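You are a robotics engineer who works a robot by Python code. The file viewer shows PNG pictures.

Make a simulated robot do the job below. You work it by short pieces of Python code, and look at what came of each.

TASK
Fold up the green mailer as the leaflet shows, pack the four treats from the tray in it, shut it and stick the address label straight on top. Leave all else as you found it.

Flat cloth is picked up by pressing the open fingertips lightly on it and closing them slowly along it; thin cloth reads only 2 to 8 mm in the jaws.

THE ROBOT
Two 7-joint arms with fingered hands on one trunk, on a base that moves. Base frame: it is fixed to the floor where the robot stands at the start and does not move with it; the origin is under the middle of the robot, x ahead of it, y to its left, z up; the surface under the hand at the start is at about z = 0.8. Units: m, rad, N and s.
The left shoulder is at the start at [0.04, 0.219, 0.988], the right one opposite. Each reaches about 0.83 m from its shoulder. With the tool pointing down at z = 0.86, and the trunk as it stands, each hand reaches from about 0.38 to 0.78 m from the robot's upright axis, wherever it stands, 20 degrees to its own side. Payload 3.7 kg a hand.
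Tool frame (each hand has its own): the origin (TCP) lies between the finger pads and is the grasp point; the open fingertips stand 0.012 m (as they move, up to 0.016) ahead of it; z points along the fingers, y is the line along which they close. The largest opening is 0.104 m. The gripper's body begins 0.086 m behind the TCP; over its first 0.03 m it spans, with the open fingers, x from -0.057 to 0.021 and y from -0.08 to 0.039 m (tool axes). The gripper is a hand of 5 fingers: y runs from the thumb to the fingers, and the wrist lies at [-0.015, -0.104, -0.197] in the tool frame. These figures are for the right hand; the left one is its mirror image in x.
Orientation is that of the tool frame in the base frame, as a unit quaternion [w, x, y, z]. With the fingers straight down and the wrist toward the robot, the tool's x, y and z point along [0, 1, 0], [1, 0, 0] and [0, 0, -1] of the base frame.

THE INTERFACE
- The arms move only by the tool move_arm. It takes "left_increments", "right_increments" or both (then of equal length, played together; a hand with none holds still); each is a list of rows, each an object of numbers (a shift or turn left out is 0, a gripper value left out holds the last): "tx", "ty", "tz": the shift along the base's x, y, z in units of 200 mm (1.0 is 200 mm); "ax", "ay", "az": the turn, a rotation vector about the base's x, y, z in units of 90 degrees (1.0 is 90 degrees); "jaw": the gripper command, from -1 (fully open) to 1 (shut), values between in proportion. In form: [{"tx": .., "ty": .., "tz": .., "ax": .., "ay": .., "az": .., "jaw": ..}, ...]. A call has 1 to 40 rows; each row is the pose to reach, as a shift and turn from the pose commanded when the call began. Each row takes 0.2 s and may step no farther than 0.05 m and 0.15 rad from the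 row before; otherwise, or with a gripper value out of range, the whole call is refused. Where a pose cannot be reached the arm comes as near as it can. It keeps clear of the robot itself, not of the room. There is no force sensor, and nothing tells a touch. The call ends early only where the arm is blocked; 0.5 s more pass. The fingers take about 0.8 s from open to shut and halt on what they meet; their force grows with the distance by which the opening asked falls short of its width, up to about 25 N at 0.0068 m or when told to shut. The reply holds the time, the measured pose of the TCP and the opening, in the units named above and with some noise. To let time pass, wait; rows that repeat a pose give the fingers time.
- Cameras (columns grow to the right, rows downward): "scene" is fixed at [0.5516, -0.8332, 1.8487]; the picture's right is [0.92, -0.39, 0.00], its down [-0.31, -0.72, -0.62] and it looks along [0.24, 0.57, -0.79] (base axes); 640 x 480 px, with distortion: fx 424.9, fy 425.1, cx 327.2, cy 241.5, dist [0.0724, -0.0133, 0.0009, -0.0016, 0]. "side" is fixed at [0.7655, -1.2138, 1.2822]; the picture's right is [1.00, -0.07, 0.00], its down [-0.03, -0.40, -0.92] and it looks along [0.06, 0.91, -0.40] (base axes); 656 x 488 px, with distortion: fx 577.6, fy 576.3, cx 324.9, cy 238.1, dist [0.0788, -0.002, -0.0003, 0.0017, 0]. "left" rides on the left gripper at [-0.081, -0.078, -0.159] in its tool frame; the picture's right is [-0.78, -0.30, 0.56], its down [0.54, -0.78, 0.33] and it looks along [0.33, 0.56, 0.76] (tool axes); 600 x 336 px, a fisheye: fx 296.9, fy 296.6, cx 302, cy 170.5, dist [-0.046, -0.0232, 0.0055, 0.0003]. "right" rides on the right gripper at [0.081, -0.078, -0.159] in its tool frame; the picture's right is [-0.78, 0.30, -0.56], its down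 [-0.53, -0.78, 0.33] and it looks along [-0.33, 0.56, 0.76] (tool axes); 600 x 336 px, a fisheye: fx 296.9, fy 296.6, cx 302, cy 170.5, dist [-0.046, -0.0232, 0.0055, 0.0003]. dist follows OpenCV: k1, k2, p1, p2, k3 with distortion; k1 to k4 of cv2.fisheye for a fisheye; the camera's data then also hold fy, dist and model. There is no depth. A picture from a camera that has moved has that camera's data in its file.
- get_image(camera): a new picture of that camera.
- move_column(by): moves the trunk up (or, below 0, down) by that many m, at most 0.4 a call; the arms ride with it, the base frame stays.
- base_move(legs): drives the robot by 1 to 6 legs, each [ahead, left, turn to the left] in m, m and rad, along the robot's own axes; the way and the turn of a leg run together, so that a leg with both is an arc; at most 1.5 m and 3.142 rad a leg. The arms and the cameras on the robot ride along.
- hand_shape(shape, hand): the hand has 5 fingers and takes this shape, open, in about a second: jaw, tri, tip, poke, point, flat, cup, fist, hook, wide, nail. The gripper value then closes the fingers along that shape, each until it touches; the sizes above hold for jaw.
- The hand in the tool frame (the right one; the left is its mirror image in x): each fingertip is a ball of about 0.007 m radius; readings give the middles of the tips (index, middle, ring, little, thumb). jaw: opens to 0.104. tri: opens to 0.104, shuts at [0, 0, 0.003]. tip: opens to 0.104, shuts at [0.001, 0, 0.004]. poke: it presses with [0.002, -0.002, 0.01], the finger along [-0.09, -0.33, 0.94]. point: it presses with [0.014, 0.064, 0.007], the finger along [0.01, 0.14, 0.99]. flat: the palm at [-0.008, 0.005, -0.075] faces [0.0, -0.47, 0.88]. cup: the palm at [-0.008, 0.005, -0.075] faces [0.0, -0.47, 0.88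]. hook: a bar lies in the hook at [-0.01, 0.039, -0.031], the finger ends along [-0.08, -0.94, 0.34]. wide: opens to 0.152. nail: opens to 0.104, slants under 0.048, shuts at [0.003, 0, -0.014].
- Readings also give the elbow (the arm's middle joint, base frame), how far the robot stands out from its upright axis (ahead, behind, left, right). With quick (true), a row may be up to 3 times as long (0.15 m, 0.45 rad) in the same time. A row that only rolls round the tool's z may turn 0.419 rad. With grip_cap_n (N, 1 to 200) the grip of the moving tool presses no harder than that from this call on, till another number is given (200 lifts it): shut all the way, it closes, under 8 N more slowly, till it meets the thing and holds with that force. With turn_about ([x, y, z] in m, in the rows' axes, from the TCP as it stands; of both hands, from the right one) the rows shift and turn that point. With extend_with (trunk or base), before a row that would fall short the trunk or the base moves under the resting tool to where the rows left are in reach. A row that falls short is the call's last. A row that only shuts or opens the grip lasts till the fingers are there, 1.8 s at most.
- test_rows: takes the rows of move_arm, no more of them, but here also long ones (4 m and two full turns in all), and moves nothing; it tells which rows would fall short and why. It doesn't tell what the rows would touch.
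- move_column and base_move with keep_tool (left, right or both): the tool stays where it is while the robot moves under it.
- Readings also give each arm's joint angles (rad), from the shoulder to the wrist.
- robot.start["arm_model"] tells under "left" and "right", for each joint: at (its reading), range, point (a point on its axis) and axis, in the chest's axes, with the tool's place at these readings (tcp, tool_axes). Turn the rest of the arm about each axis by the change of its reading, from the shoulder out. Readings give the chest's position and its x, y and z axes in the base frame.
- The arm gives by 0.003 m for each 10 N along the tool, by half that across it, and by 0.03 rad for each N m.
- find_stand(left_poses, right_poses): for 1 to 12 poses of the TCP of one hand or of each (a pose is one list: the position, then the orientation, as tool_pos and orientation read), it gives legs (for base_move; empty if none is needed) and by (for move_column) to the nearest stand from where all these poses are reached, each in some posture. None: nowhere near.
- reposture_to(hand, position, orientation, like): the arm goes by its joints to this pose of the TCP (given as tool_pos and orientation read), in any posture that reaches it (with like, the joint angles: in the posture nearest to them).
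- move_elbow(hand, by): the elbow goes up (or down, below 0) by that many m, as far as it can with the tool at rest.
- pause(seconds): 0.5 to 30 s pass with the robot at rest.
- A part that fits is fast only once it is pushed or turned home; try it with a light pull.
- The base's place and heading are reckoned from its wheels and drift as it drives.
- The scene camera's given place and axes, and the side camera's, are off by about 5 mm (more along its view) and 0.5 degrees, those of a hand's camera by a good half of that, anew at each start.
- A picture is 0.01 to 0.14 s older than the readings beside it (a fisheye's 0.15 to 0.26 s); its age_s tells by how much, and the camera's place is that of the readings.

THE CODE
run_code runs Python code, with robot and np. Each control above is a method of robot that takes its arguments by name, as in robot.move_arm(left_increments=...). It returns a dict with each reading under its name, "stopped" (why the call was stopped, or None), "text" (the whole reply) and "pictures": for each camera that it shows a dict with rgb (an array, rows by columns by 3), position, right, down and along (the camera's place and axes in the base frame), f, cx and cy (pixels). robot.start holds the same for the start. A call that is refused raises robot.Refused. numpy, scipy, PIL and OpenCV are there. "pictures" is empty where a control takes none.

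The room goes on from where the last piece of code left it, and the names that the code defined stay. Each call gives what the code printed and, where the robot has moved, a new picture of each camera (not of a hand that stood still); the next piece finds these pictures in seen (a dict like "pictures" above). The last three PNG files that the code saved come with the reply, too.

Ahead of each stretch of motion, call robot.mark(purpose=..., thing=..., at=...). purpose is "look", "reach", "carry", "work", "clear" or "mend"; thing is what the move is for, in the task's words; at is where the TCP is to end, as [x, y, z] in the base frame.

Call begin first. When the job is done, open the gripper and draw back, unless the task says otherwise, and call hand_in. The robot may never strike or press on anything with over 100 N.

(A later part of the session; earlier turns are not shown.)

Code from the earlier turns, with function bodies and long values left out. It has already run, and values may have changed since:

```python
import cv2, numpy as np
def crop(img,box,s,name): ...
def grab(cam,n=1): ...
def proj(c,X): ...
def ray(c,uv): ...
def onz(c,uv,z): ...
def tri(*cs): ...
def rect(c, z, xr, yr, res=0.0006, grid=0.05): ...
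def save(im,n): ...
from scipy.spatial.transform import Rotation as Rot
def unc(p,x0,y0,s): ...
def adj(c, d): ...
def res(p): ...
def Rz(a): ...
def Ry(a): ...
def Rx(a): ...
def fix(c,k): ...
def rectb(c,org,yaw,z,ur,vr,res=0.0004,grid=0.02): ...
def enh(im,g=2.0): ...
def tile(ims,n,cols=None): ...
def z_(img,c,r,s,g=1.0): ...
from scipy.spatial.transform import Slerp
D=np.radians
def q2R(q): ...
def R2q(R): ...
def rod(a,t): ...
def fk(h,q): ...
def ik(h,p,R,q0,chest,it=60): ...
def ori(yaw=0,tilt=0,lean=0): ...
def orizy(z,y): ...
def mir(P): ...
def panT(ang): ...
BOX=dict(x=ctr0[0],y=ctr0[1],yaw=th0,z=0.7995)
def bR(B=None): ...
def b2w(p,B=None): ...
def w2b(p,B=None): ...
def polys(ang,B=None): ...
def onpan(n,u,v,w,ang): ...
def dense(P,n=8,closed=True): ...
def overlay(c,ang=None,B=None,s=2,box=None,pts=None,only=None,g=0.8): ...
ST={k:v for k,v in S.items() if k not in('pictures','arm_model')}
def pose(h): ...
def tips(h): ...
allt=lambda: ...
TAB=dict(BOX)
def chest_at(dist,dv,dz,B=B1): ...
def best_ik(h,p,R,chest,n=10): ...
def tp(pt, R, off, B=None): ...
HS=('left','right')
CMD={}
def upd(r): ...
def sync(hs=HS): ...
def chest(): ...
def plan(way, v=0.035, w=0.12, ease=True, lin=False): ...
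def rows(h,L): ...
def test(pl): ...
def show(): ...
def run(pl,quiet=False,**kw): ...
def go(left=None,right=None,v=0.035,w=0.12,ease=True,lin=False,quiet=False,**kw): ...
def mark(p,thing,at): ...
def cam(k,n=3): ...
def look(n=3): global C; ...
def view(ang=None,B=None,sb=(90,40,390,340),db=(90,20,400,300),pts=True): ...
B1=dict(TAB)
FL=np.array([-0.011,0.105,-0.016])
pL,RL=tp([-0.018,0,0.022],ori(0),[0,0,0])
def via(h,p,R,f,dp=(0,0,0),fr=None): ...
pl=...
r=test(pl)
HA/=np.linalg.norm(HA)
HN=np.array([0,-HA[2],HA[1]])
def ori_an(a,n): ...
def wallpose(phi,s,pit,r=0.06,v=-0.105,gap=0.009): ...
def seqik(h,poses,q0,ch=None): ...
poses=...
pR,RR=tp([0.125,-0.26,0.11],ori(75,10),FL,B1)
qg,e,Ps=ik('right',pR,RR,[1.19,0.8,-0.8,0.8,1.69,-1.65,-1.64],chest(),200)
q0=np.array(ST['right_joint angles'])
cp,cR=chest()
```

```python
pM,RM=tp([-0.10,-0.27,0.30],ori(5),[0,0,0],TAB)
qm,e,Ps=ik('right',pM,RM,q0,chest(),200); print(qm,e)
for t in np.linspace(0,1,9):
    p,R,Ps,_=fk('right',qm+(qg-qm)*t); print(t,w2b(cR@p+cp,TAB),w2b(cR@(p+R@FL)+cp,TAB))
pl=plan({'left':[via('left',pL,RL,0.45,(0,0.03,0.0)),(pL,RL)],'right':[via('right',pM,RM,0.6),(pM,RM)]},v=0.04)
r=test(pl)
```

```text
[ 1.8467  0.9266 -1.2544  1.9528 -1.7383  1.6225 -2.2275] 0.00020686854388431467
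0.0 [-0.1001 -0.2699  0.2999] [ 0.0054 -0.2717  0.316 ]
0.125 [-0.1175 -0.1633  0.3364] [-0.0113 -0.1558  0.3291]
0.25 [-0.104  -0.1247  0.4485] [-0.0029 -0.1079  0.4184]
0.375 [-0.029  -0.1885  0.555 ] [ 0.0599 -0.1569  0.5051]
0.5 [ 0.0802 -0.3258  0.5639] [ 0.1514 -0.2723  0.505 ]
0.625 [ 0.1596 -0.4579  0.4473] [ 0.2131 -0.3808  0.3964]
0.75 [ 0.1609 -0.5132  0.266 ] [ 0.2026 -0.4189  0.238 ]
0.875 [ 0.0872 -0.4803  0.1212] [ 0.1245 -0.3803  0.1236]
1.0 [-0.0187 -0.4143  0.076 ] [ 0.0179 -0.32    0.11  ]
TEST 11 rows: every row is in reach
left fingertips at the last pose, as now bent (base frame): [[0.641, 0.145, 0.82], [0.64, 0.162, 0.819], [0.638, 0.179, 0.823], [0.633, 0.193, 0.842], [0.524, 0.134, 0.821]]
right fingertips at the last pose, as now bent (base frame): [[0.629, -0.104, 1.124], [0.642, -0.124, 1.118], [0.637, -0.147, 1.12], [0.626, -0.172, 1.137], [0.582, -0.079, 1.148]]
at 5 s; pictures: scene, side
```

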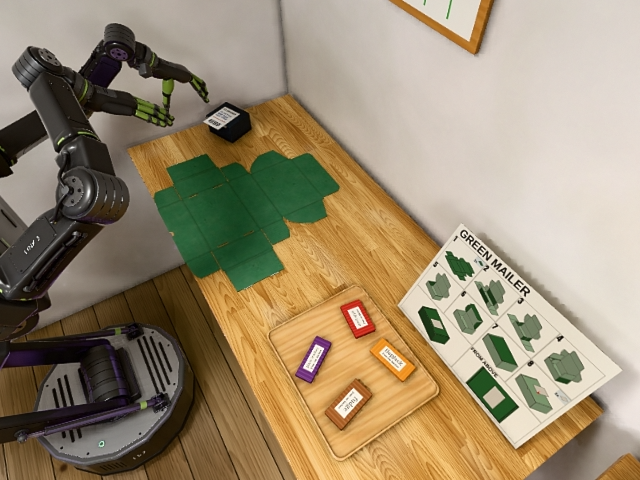

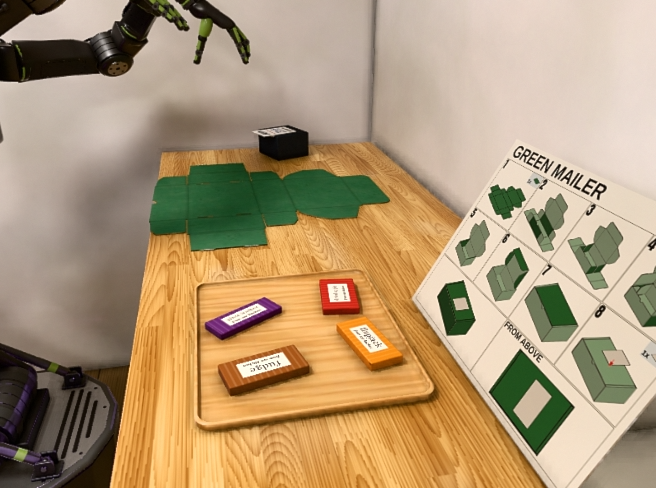

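```python
mark('reach','green mailer',pL)
run(pl)
mark('reach','back wall of the green mailer',pR)
r=robot.reposture_to(hand='right',position=[float(x) for x in pR],orientation=R2q(RR),like=[float(x) for x in qg]); upd(r); print(r['text'])
CMD['right']=(pR,RR); show()
look(); view({},sb=(90,100,390,400),db=(90,60,400,360))
```

```text
left box [-18.797   -1.5754  23.5   ] err mm [-0.797  -1.5754  1.5   ] rot [ 0.4  -0.11 -0.02] gap 0.1039 q [ 0.97  0.38 -1.05  1.7   0.46 -1.54  1.01] elbowT [-0.275  0.256  0.147]
right box [-101.608  -271.1957  302.4   ] err mm [-1.608  -1.1957  2.4   ] rot [ 0.08 -0.08  0.12] gap 0.0001 q [ 1.99  0.95 -1.42  1.96 -1.68  1.54 -2.22] elbowT [-0.347 -0.529  0.394]
t 8.0 chest [0.0517, -0.0007, 1.1088]
t: 13.8
left_tool_pos: [0.5833, 0.1422, 0.8229]
left_orientation: [-0.002, 0.654, 0.757, 0.003]
left_finger_gap: 0.1039
left_shape: jaw
left_fingertips: [[-0.006, 0.058, 0.0031], [0.0108, 0.0591, 0.0035], [0.0282, 0.0595, -0.0007], [0.0428, 0.0577, -0.0196], [0.0004, -0.0585, 0.0025]]
left_joint angles: [0.976, 0.384, -1.065, 1.695, 0.466, -1.529, 1.018]
left_elbow: [0.2938, 0.3589, 0.9495]
right_tool_pos: [0.6448, -0.2667, 0.8741]
right_orientation: [0.004, 0.057, 0.995, 0.087]
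right_finger_gap: 0.0001
right_shape: flat
right_fingertips: [[0.011, 0.0957, -0.0226], [-0.0114, 0.1063, -0.0187], [-0.0323, 0.0981, -0.0238], [-0.0554, 0.0754, -0.0361], [0.0396, 0.0558, -0.0471]]
right_joint angles: [1.049, 0.852, -0.702, 0.984, 1.831, -1.545, -1.314]
right_elbow: [0.3504, -0.4109, 1.016]
trunk travel left (down, up): [-0.345, 0.126]
robot x, y, heading: [0.0498, 0.0003, 0.15]
stands out: [0.628, 0.375, 0.393, 0.54]
chest position: [0.0536, -0.001, 1.109]
chest axes: [[0.9894, 0.1449, -0.0025], [-0.1449, 0.9894, 0.0013], [0.0026, -0.001, 1.0]]
left box [-18.6427  -1.9014  23.4   ] err mm [-0.6427 -1.9014  1.4   ] rot [ 0.4  -0.11 -0.02] gap 0.1039 q [ 0.98  0.38 -1.06  1.7   0.47 -1.53  1.02] elbowT [-0.274  0.255  0.15 ]
right box [ -17.2922 -415.3982   74.6   ] err mm [ 1.377  -1.0475 -1.41  ] rot [0.02 0.11 0.09] gap 0.0001 q [ 1.05  0.85 -0.7   0.98  1.83 -1.54 -1.31] elbowT [-0.33  -0.515  0.217]
t 13.8 chest [0.0536, -0.001, 1.109]
at 14 s; pictures: scene, right, left, side, a.png, b.png
```

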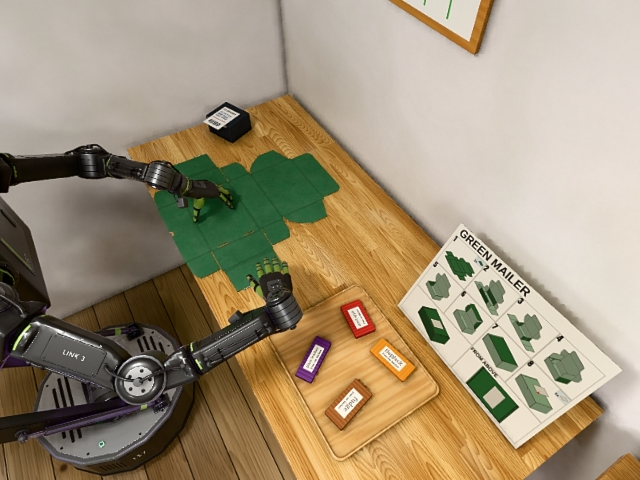

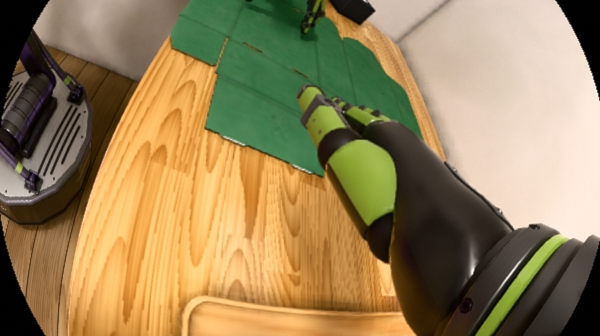

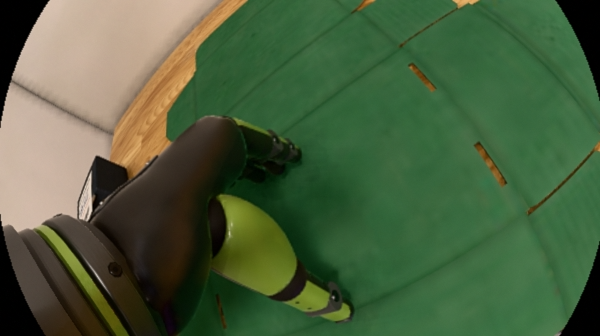

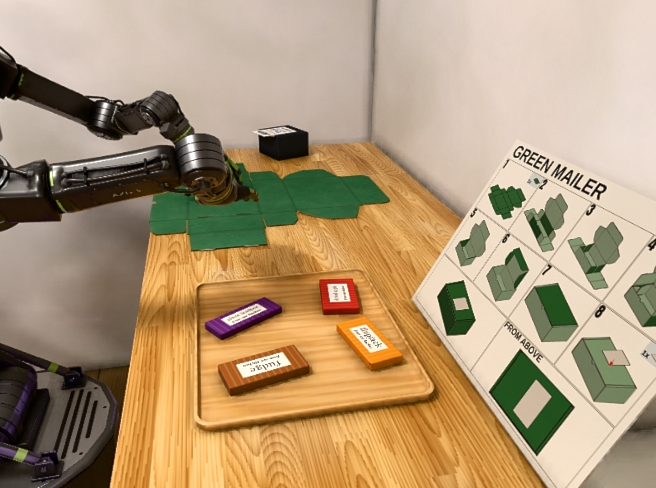

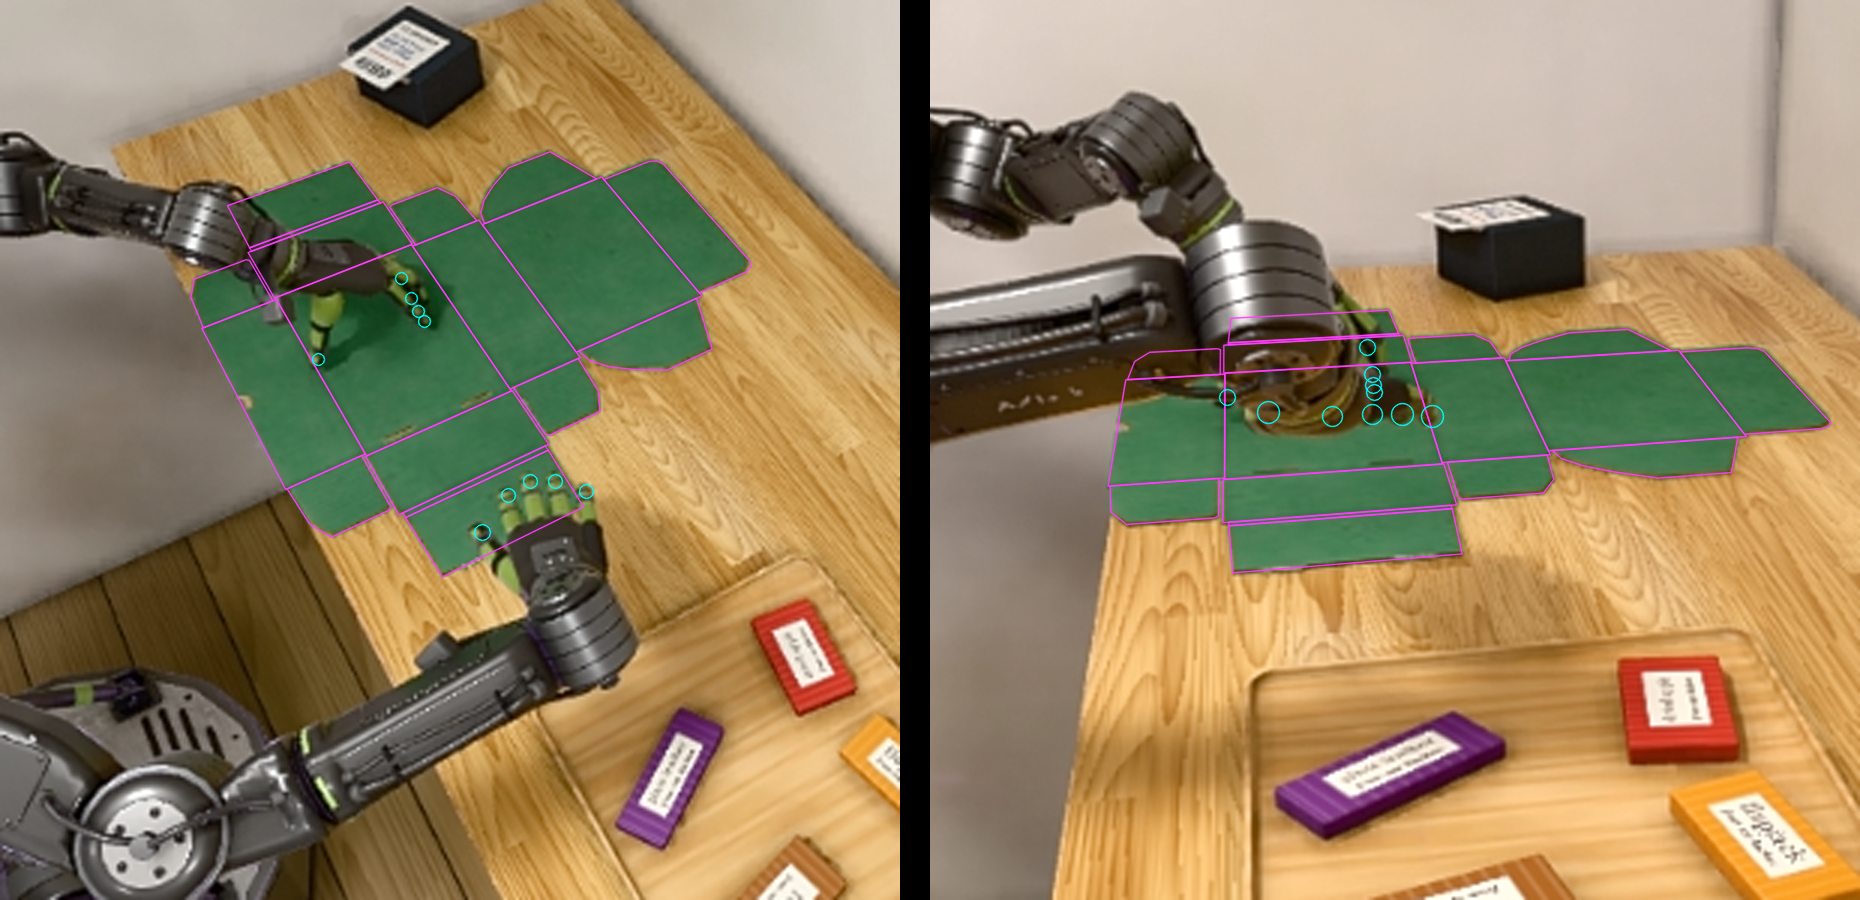

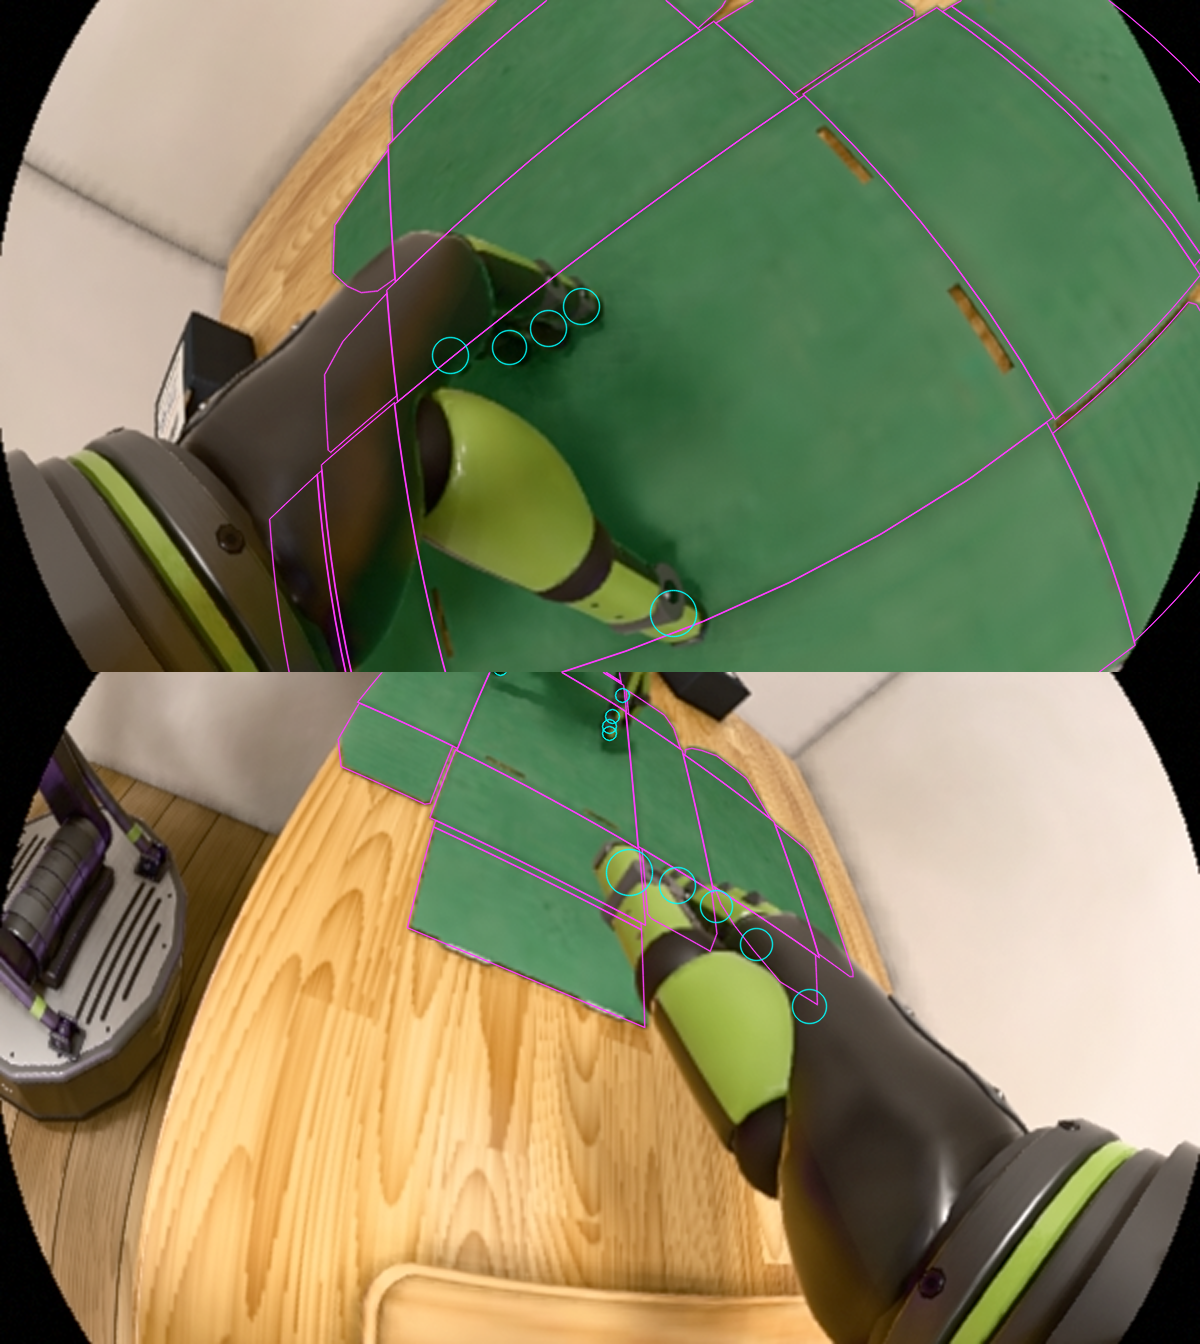

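```python
T0={h:np.array(ST[h+'_fingertips']) for h in HS}
def dtips(h): print(h,'tip shifts mm\n',((np.array(ST[h+'_fingertips'])-T0[h])*1000).round(1).tolist(),'\n tips box mm',(w2b(tips(h))*1000).round(1).tolist())
def rel(h,d,R=None): return (CMD[h][0]+bR(TAB)@np.array(d,float),CMD[h][1] if R is None else R)
go(left=[rel('left',[0.001,0.001,-0.013])],v=0.007); dtips('left')
```

```text
left box [-18.2295  -1.1535  15.1   ] err mm [-1.2295 -2.1535  6.1   ] rot [ 0.35 -0.76  0.07] gap 0.1033 q [ 0.96  0.39 -1.07  1.69  0.44 -1.5   1.02] elbowT [-0.277  0.257  0.146]
right box [ -19.1982 -414.6125   75.7   ] err mm [-0.5289 -0.2618 -0.31  ] rot [-0.12  0.02  0.08] gap 0.0001 q [ 1.05  0.85 -0.7   0.99  1.83 -1.54 -1.31] elbowT [-0.329 -0.517  0.213]
t 14.6 chest [0.0513, -0.0009, 1.1094]
left tip shifts mm
 [[0.0, 0.0, 0.0], [0.2, -0.7, 0.9], [0.0, 0.0, 0.0], [0.0, 0.0, 0.0], [0.0, 0.0, 0.0]] 
 tips box mm [[39.8, -7.1, 12.7], [40.2, 9.9, 11.5], [41.2, 27.1, 16.8], [39.2, 41.6, 35.7], [-76.7, -0.8, 11.8]]
at 15 s; pictures: scene, left, side
```

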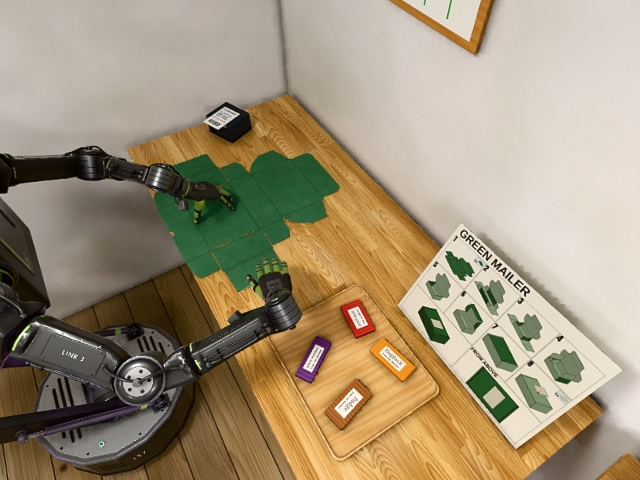

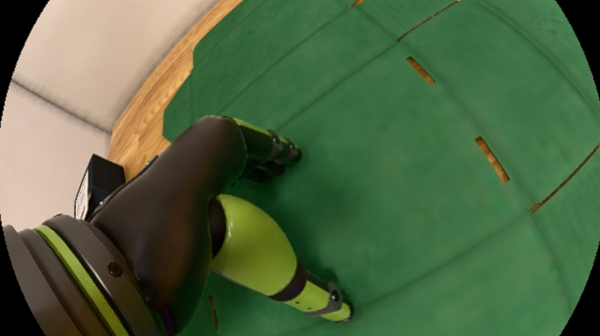

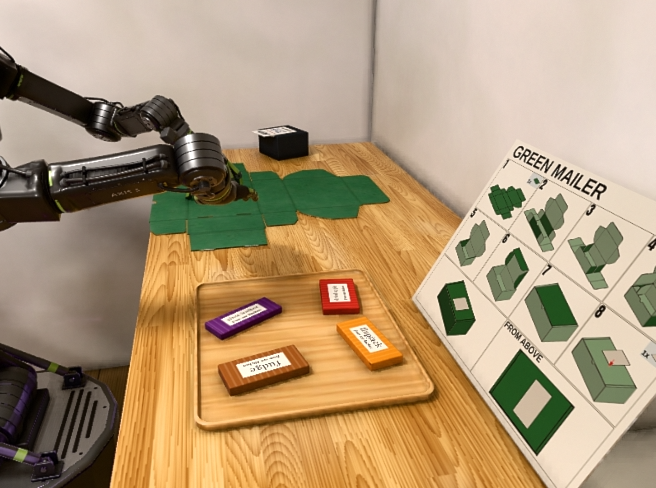

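```python
for B_ in (BOX,TAB,B1): B_['z']=0.802
w1=rel('left',[-0.006,-0.003,0.0022]); w2=rel('left',[-0.107,-0.06,0.0022])
mark('work','green mailer',w2[0])
go(left=[w1,w2],v=0.015,lin=True); dtips('left')
BOX.update(B1)
look(); view({},sb=(90,100,390,400),db=(90,60,400,360))
```

```text
left box [-124.1874  -60.4679   12.9   ] err mm [-0.1874 -1.4679  4.2   ] rot [ 0.54 -0.45  0.07] gap 0.1038 q [ 0.88  0.29 -1.18  1.98  0.32 -1.79  1.24] elbowT [-0.282  0.225  0.114]
right box [ -19.7976 -415.9394   74.2   ] err mm [-1.1284 -1.5887  0.69  ] rot [-0.12  0.02  0.08] gap 0.0001 q [ 1.05  0.86 -0.7   0.99  1.83 -1.55 -1.31] elbowT [-0.331 -0.513  0.214]
t 16.9 chest [0.0518, -0.0011, 1.1066]
left tip shifts mm
 [[0.0, 0.0, 0.0], [-0.3, -0.2, 0.9], [0.0, 0.0, 0.0], [0.0, 0.0, 0.0], [0.0, 0.0, 0.0]] 
 tips box mm [[-66.2, -66.4, 10.2], [-65.3, -49.9, 9.1], [-64.7, -32.2, 14.3], [-66.7, -17.8, 33.3], [-182.7, -60.1, 9.9]]
at 17 s; pictures: scene, left, side, a.png, b.png
```

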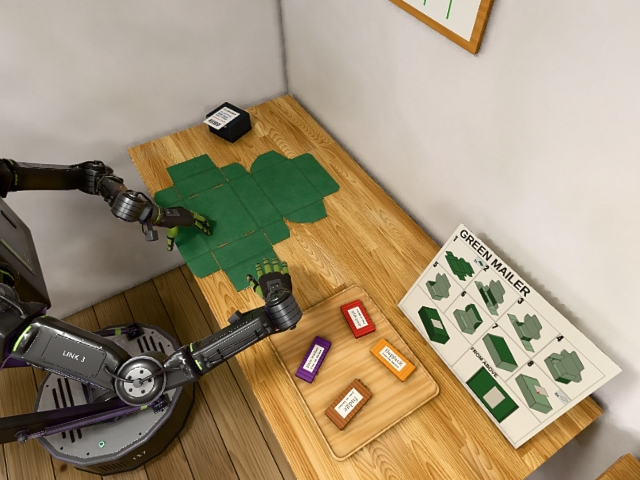

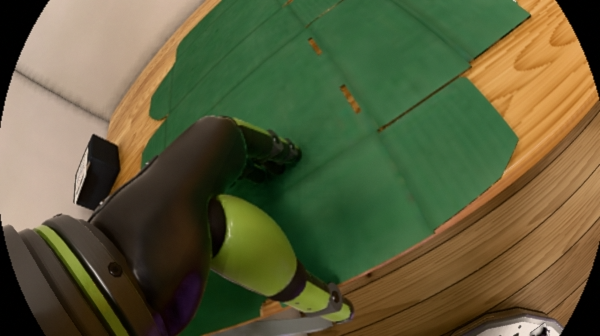

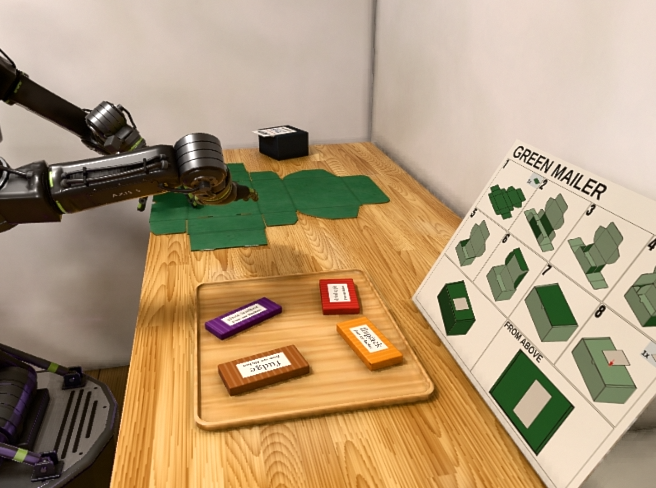

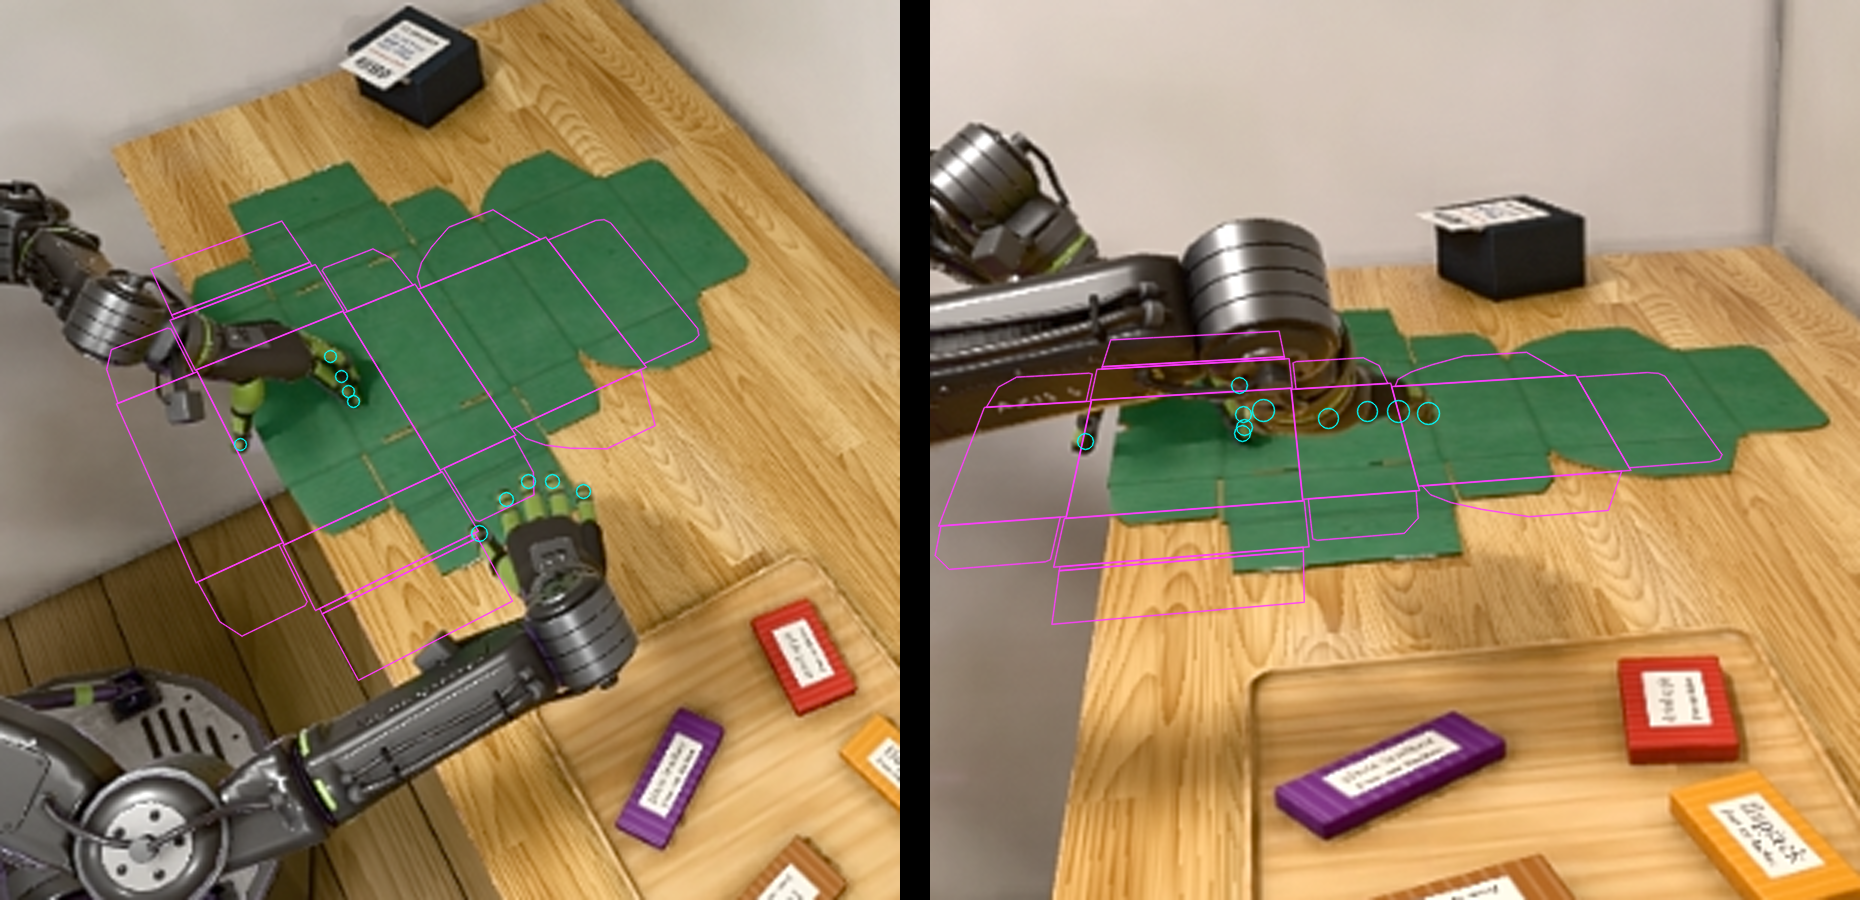

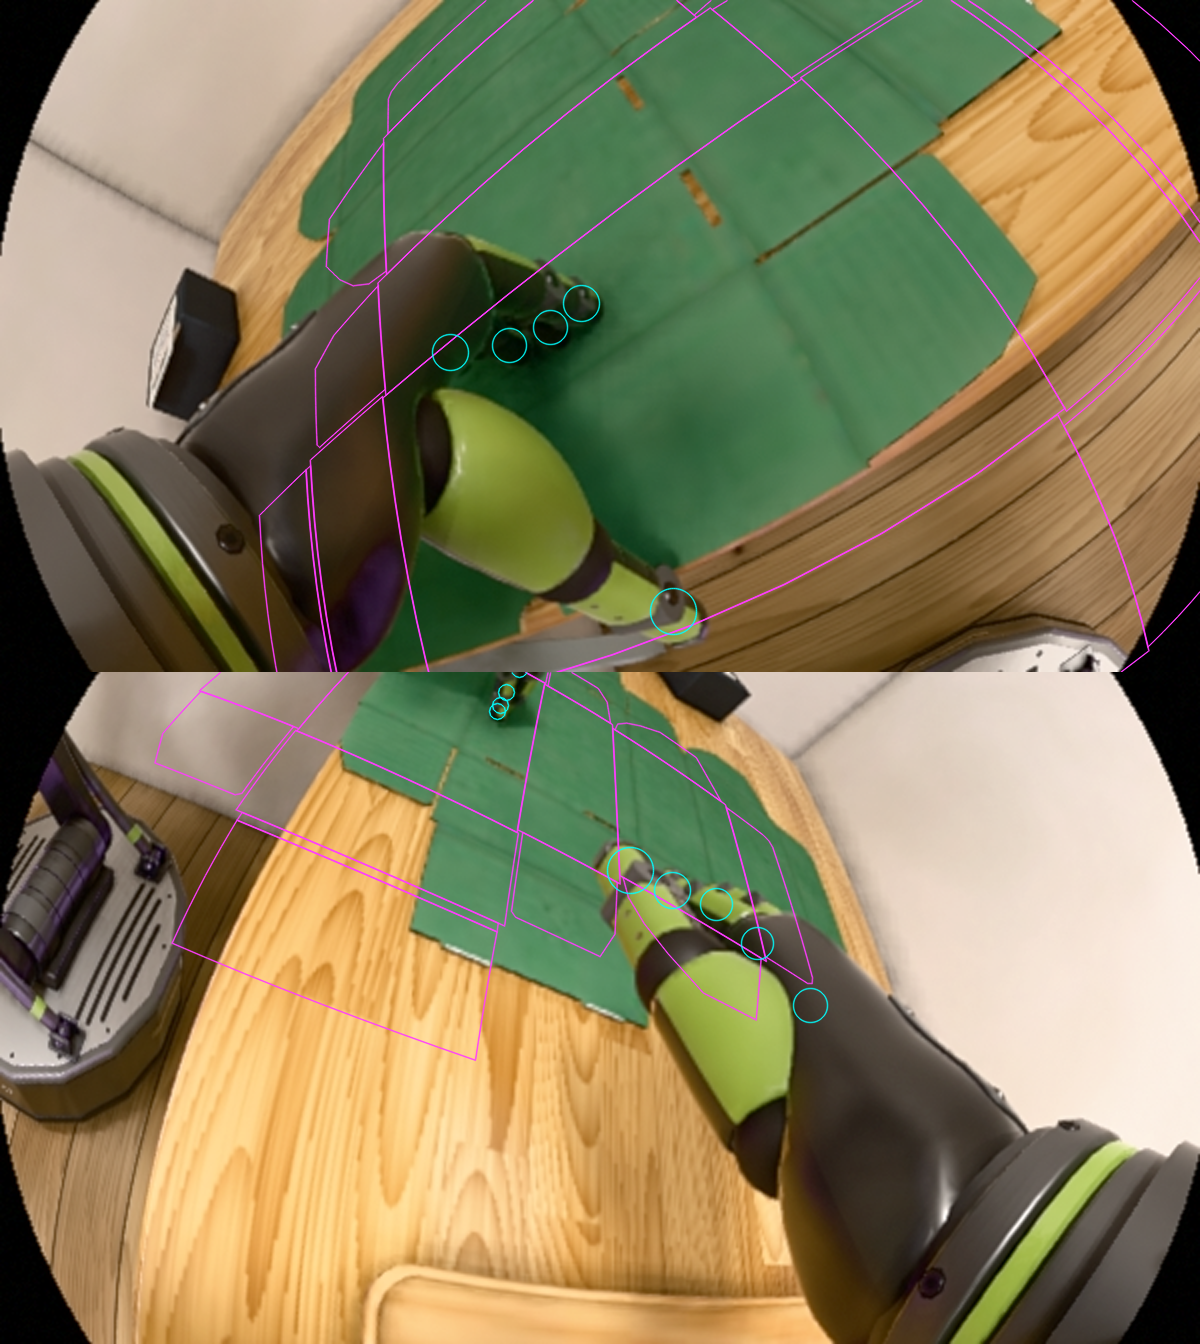

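```python
BOX.update(TAB)
FL=np.array(ST['right_fingertips'][1]); T0['right']=np.array(ST['right_fingertips'])
a=tp([0.115,-0.03,0.035],ori(62,8),FL); b=tp([0.12,0.0,0.004],ori(60,8),FL)
mark('mend','green mailer',b[0])
pl=plan({'left':[rel('left',[0,0,0.012]),rel('left',[0,0,0.014])],'right':[a,tp([0.12,0.0,0.015],ori(60,8),FL)]})
run(pl,quiet=True); print(w2b(tips('right'))*1000); show()
go(right=[b],v=0.006); dtips('right')
```

```text
[[ 94.6602  -0.2229  13.6222]
 [120.5404   0.1143  13.5749]
 [134.2979 -17.9104  17.5624]
 [142.336  -50.3441  26.7076]
 [ 49.4618 -21.343   34.6753]]
left box [-124.6646  -59.5891   24.    ] err mm [-0.6646 -0.5891  1.3   ] rot [ 0.4  -0.11 -0.02] gap 0.1038 q [ 0.9   0.28 -1.15  2.    0.35 -1.83  1.23] elbowT [-0.28   0.222  0.116]
right box [ 59.7227 -83.4716 -19.5   ] err mm [ 0.9269 -0.2629 -1.1879] rot [-0.21 -0.06  0.24] gap 0.0001 q [ 1.06  0.26 -0.99  1.    1.34 -0.94 -0.61] elbowT [-0.249 -0.348  0.16 ]
t 19.9 chest [0.0523, 0.0004, 1.1043]
left box [-124.7344  -59.3766   23.9   ] err mm [-0.7344 -0.3766  1.2   ] rot [ 0.4  -0.11 -0.02] gap 0.1038 q [ 0.9   0.28 -1.15  2.    0.35 -1.83  1.23] elbowT [-0.278  0.224  0.12 ]
right box [ 59.0476 -82.5637 -28.    ] err mm [0.2518 0.645  1.3121] rot [ 0.08 -0.28  0.24] gap 0.0001 q [ 1.04  0.25 -0.98  0.98  1.34 -0.93 -0.63] elbowT [-0.251 -0.344  0.156]
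t 20.5 chest [0.0521, 0.0003, 1.1043]
right tip shifts mm
 [[0.2, 0.8, -1.2], [0.1, -0.1, -1.6], [0.0, 0.0, 0.0], [0.0, 0.0, 0.0], [0.0, 0.0, 0.0]] 
 tips box mm [[93.9, 1.0, 6.9], [119.5, 0.6, 7.3], [133.5, -17.2, 9.7], [141.5, -49.7, 18.7], [48.6, -20.7, 26.4]]
at 21 s; pictures: scene, right, left, side
```

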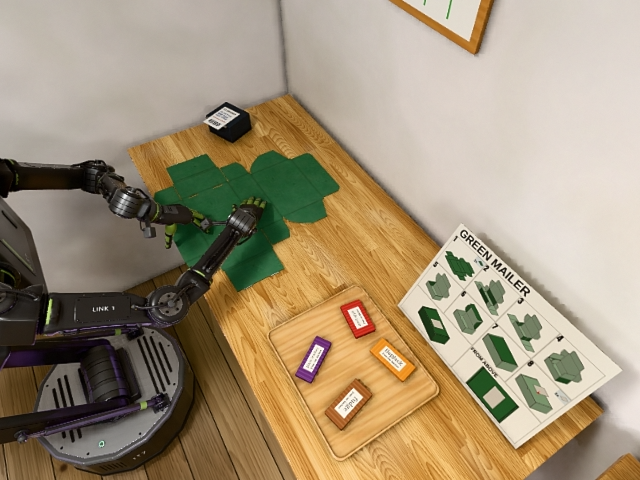

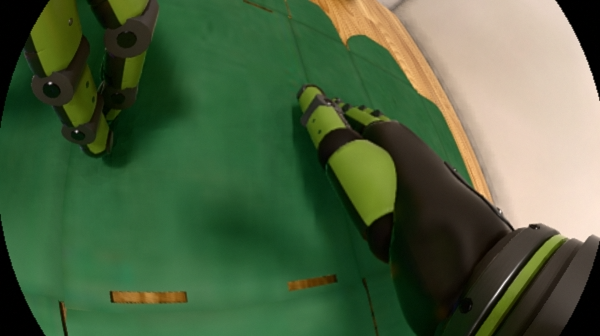

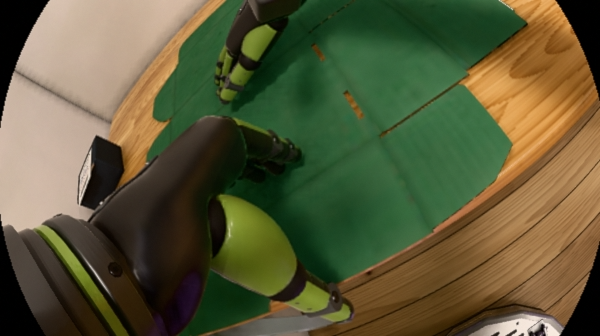

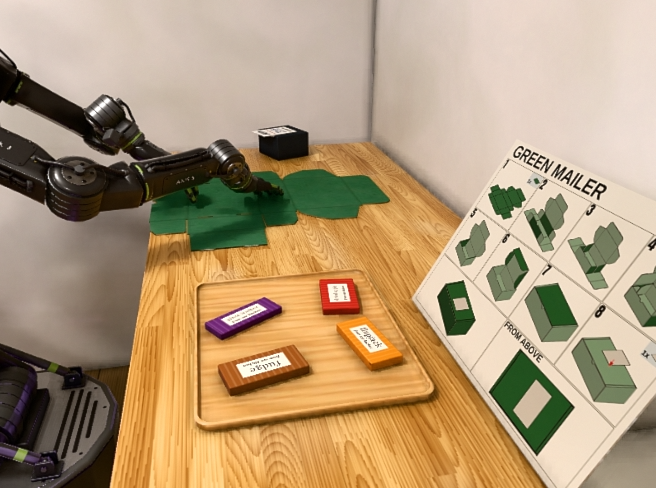

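```python
mark('work','green mailer',rel('right',[-0.107,-0.06,0])[0])
go(right=[rel('right',[-0.025,-0.014,-0.0005])],v=0.012); dtips('right')
look(); view({},sb=(90,100,390,400),db=(90,60,400,360))
```

```text
left box [-124.6355  -59.3912   23.8   ] err mm [-0.6355 -0.3912  1.1   ] rot [ 0.4  -0.11 -0.02] gap 0.1038 q [ 0.9   0.28 -1.15  1.99  0.35 -1.83  1.23] elbowT [-0.278  0.224  0.12 ]
right box [ 35.2418 -97.3574 -30.    ] err mm [ 1.446  -0.1487 -0.1879] rot [ 0.04 -0.39  0.23] gap 0.0001 q [ 0.99  0.35 -0.99  1.16  1.3  -0.93 -0.54] elbowT [-0.265 -0.377  0.146]
t 21.6 chest [0.0521, 0.0003, 1.1043]
right tip shifts mm
 [[1.0, 4.2, -4.4], [1.5, 0.8, -2.3], [0.0, 0.0, 0.0], [0.0, 0.0, 0.0], [0.0, 0.0, 0.0]] 
 tips box mm [[70.8, -10.9, 8.6], [94.8, -12.8, 6.2], [109.6, -32.0, 7.8], [117.6, -64.4, 16.8], [24.7, -35.5, 24.4]]
at 22 s; pictures: scene, right, side, a.png, b.png
```

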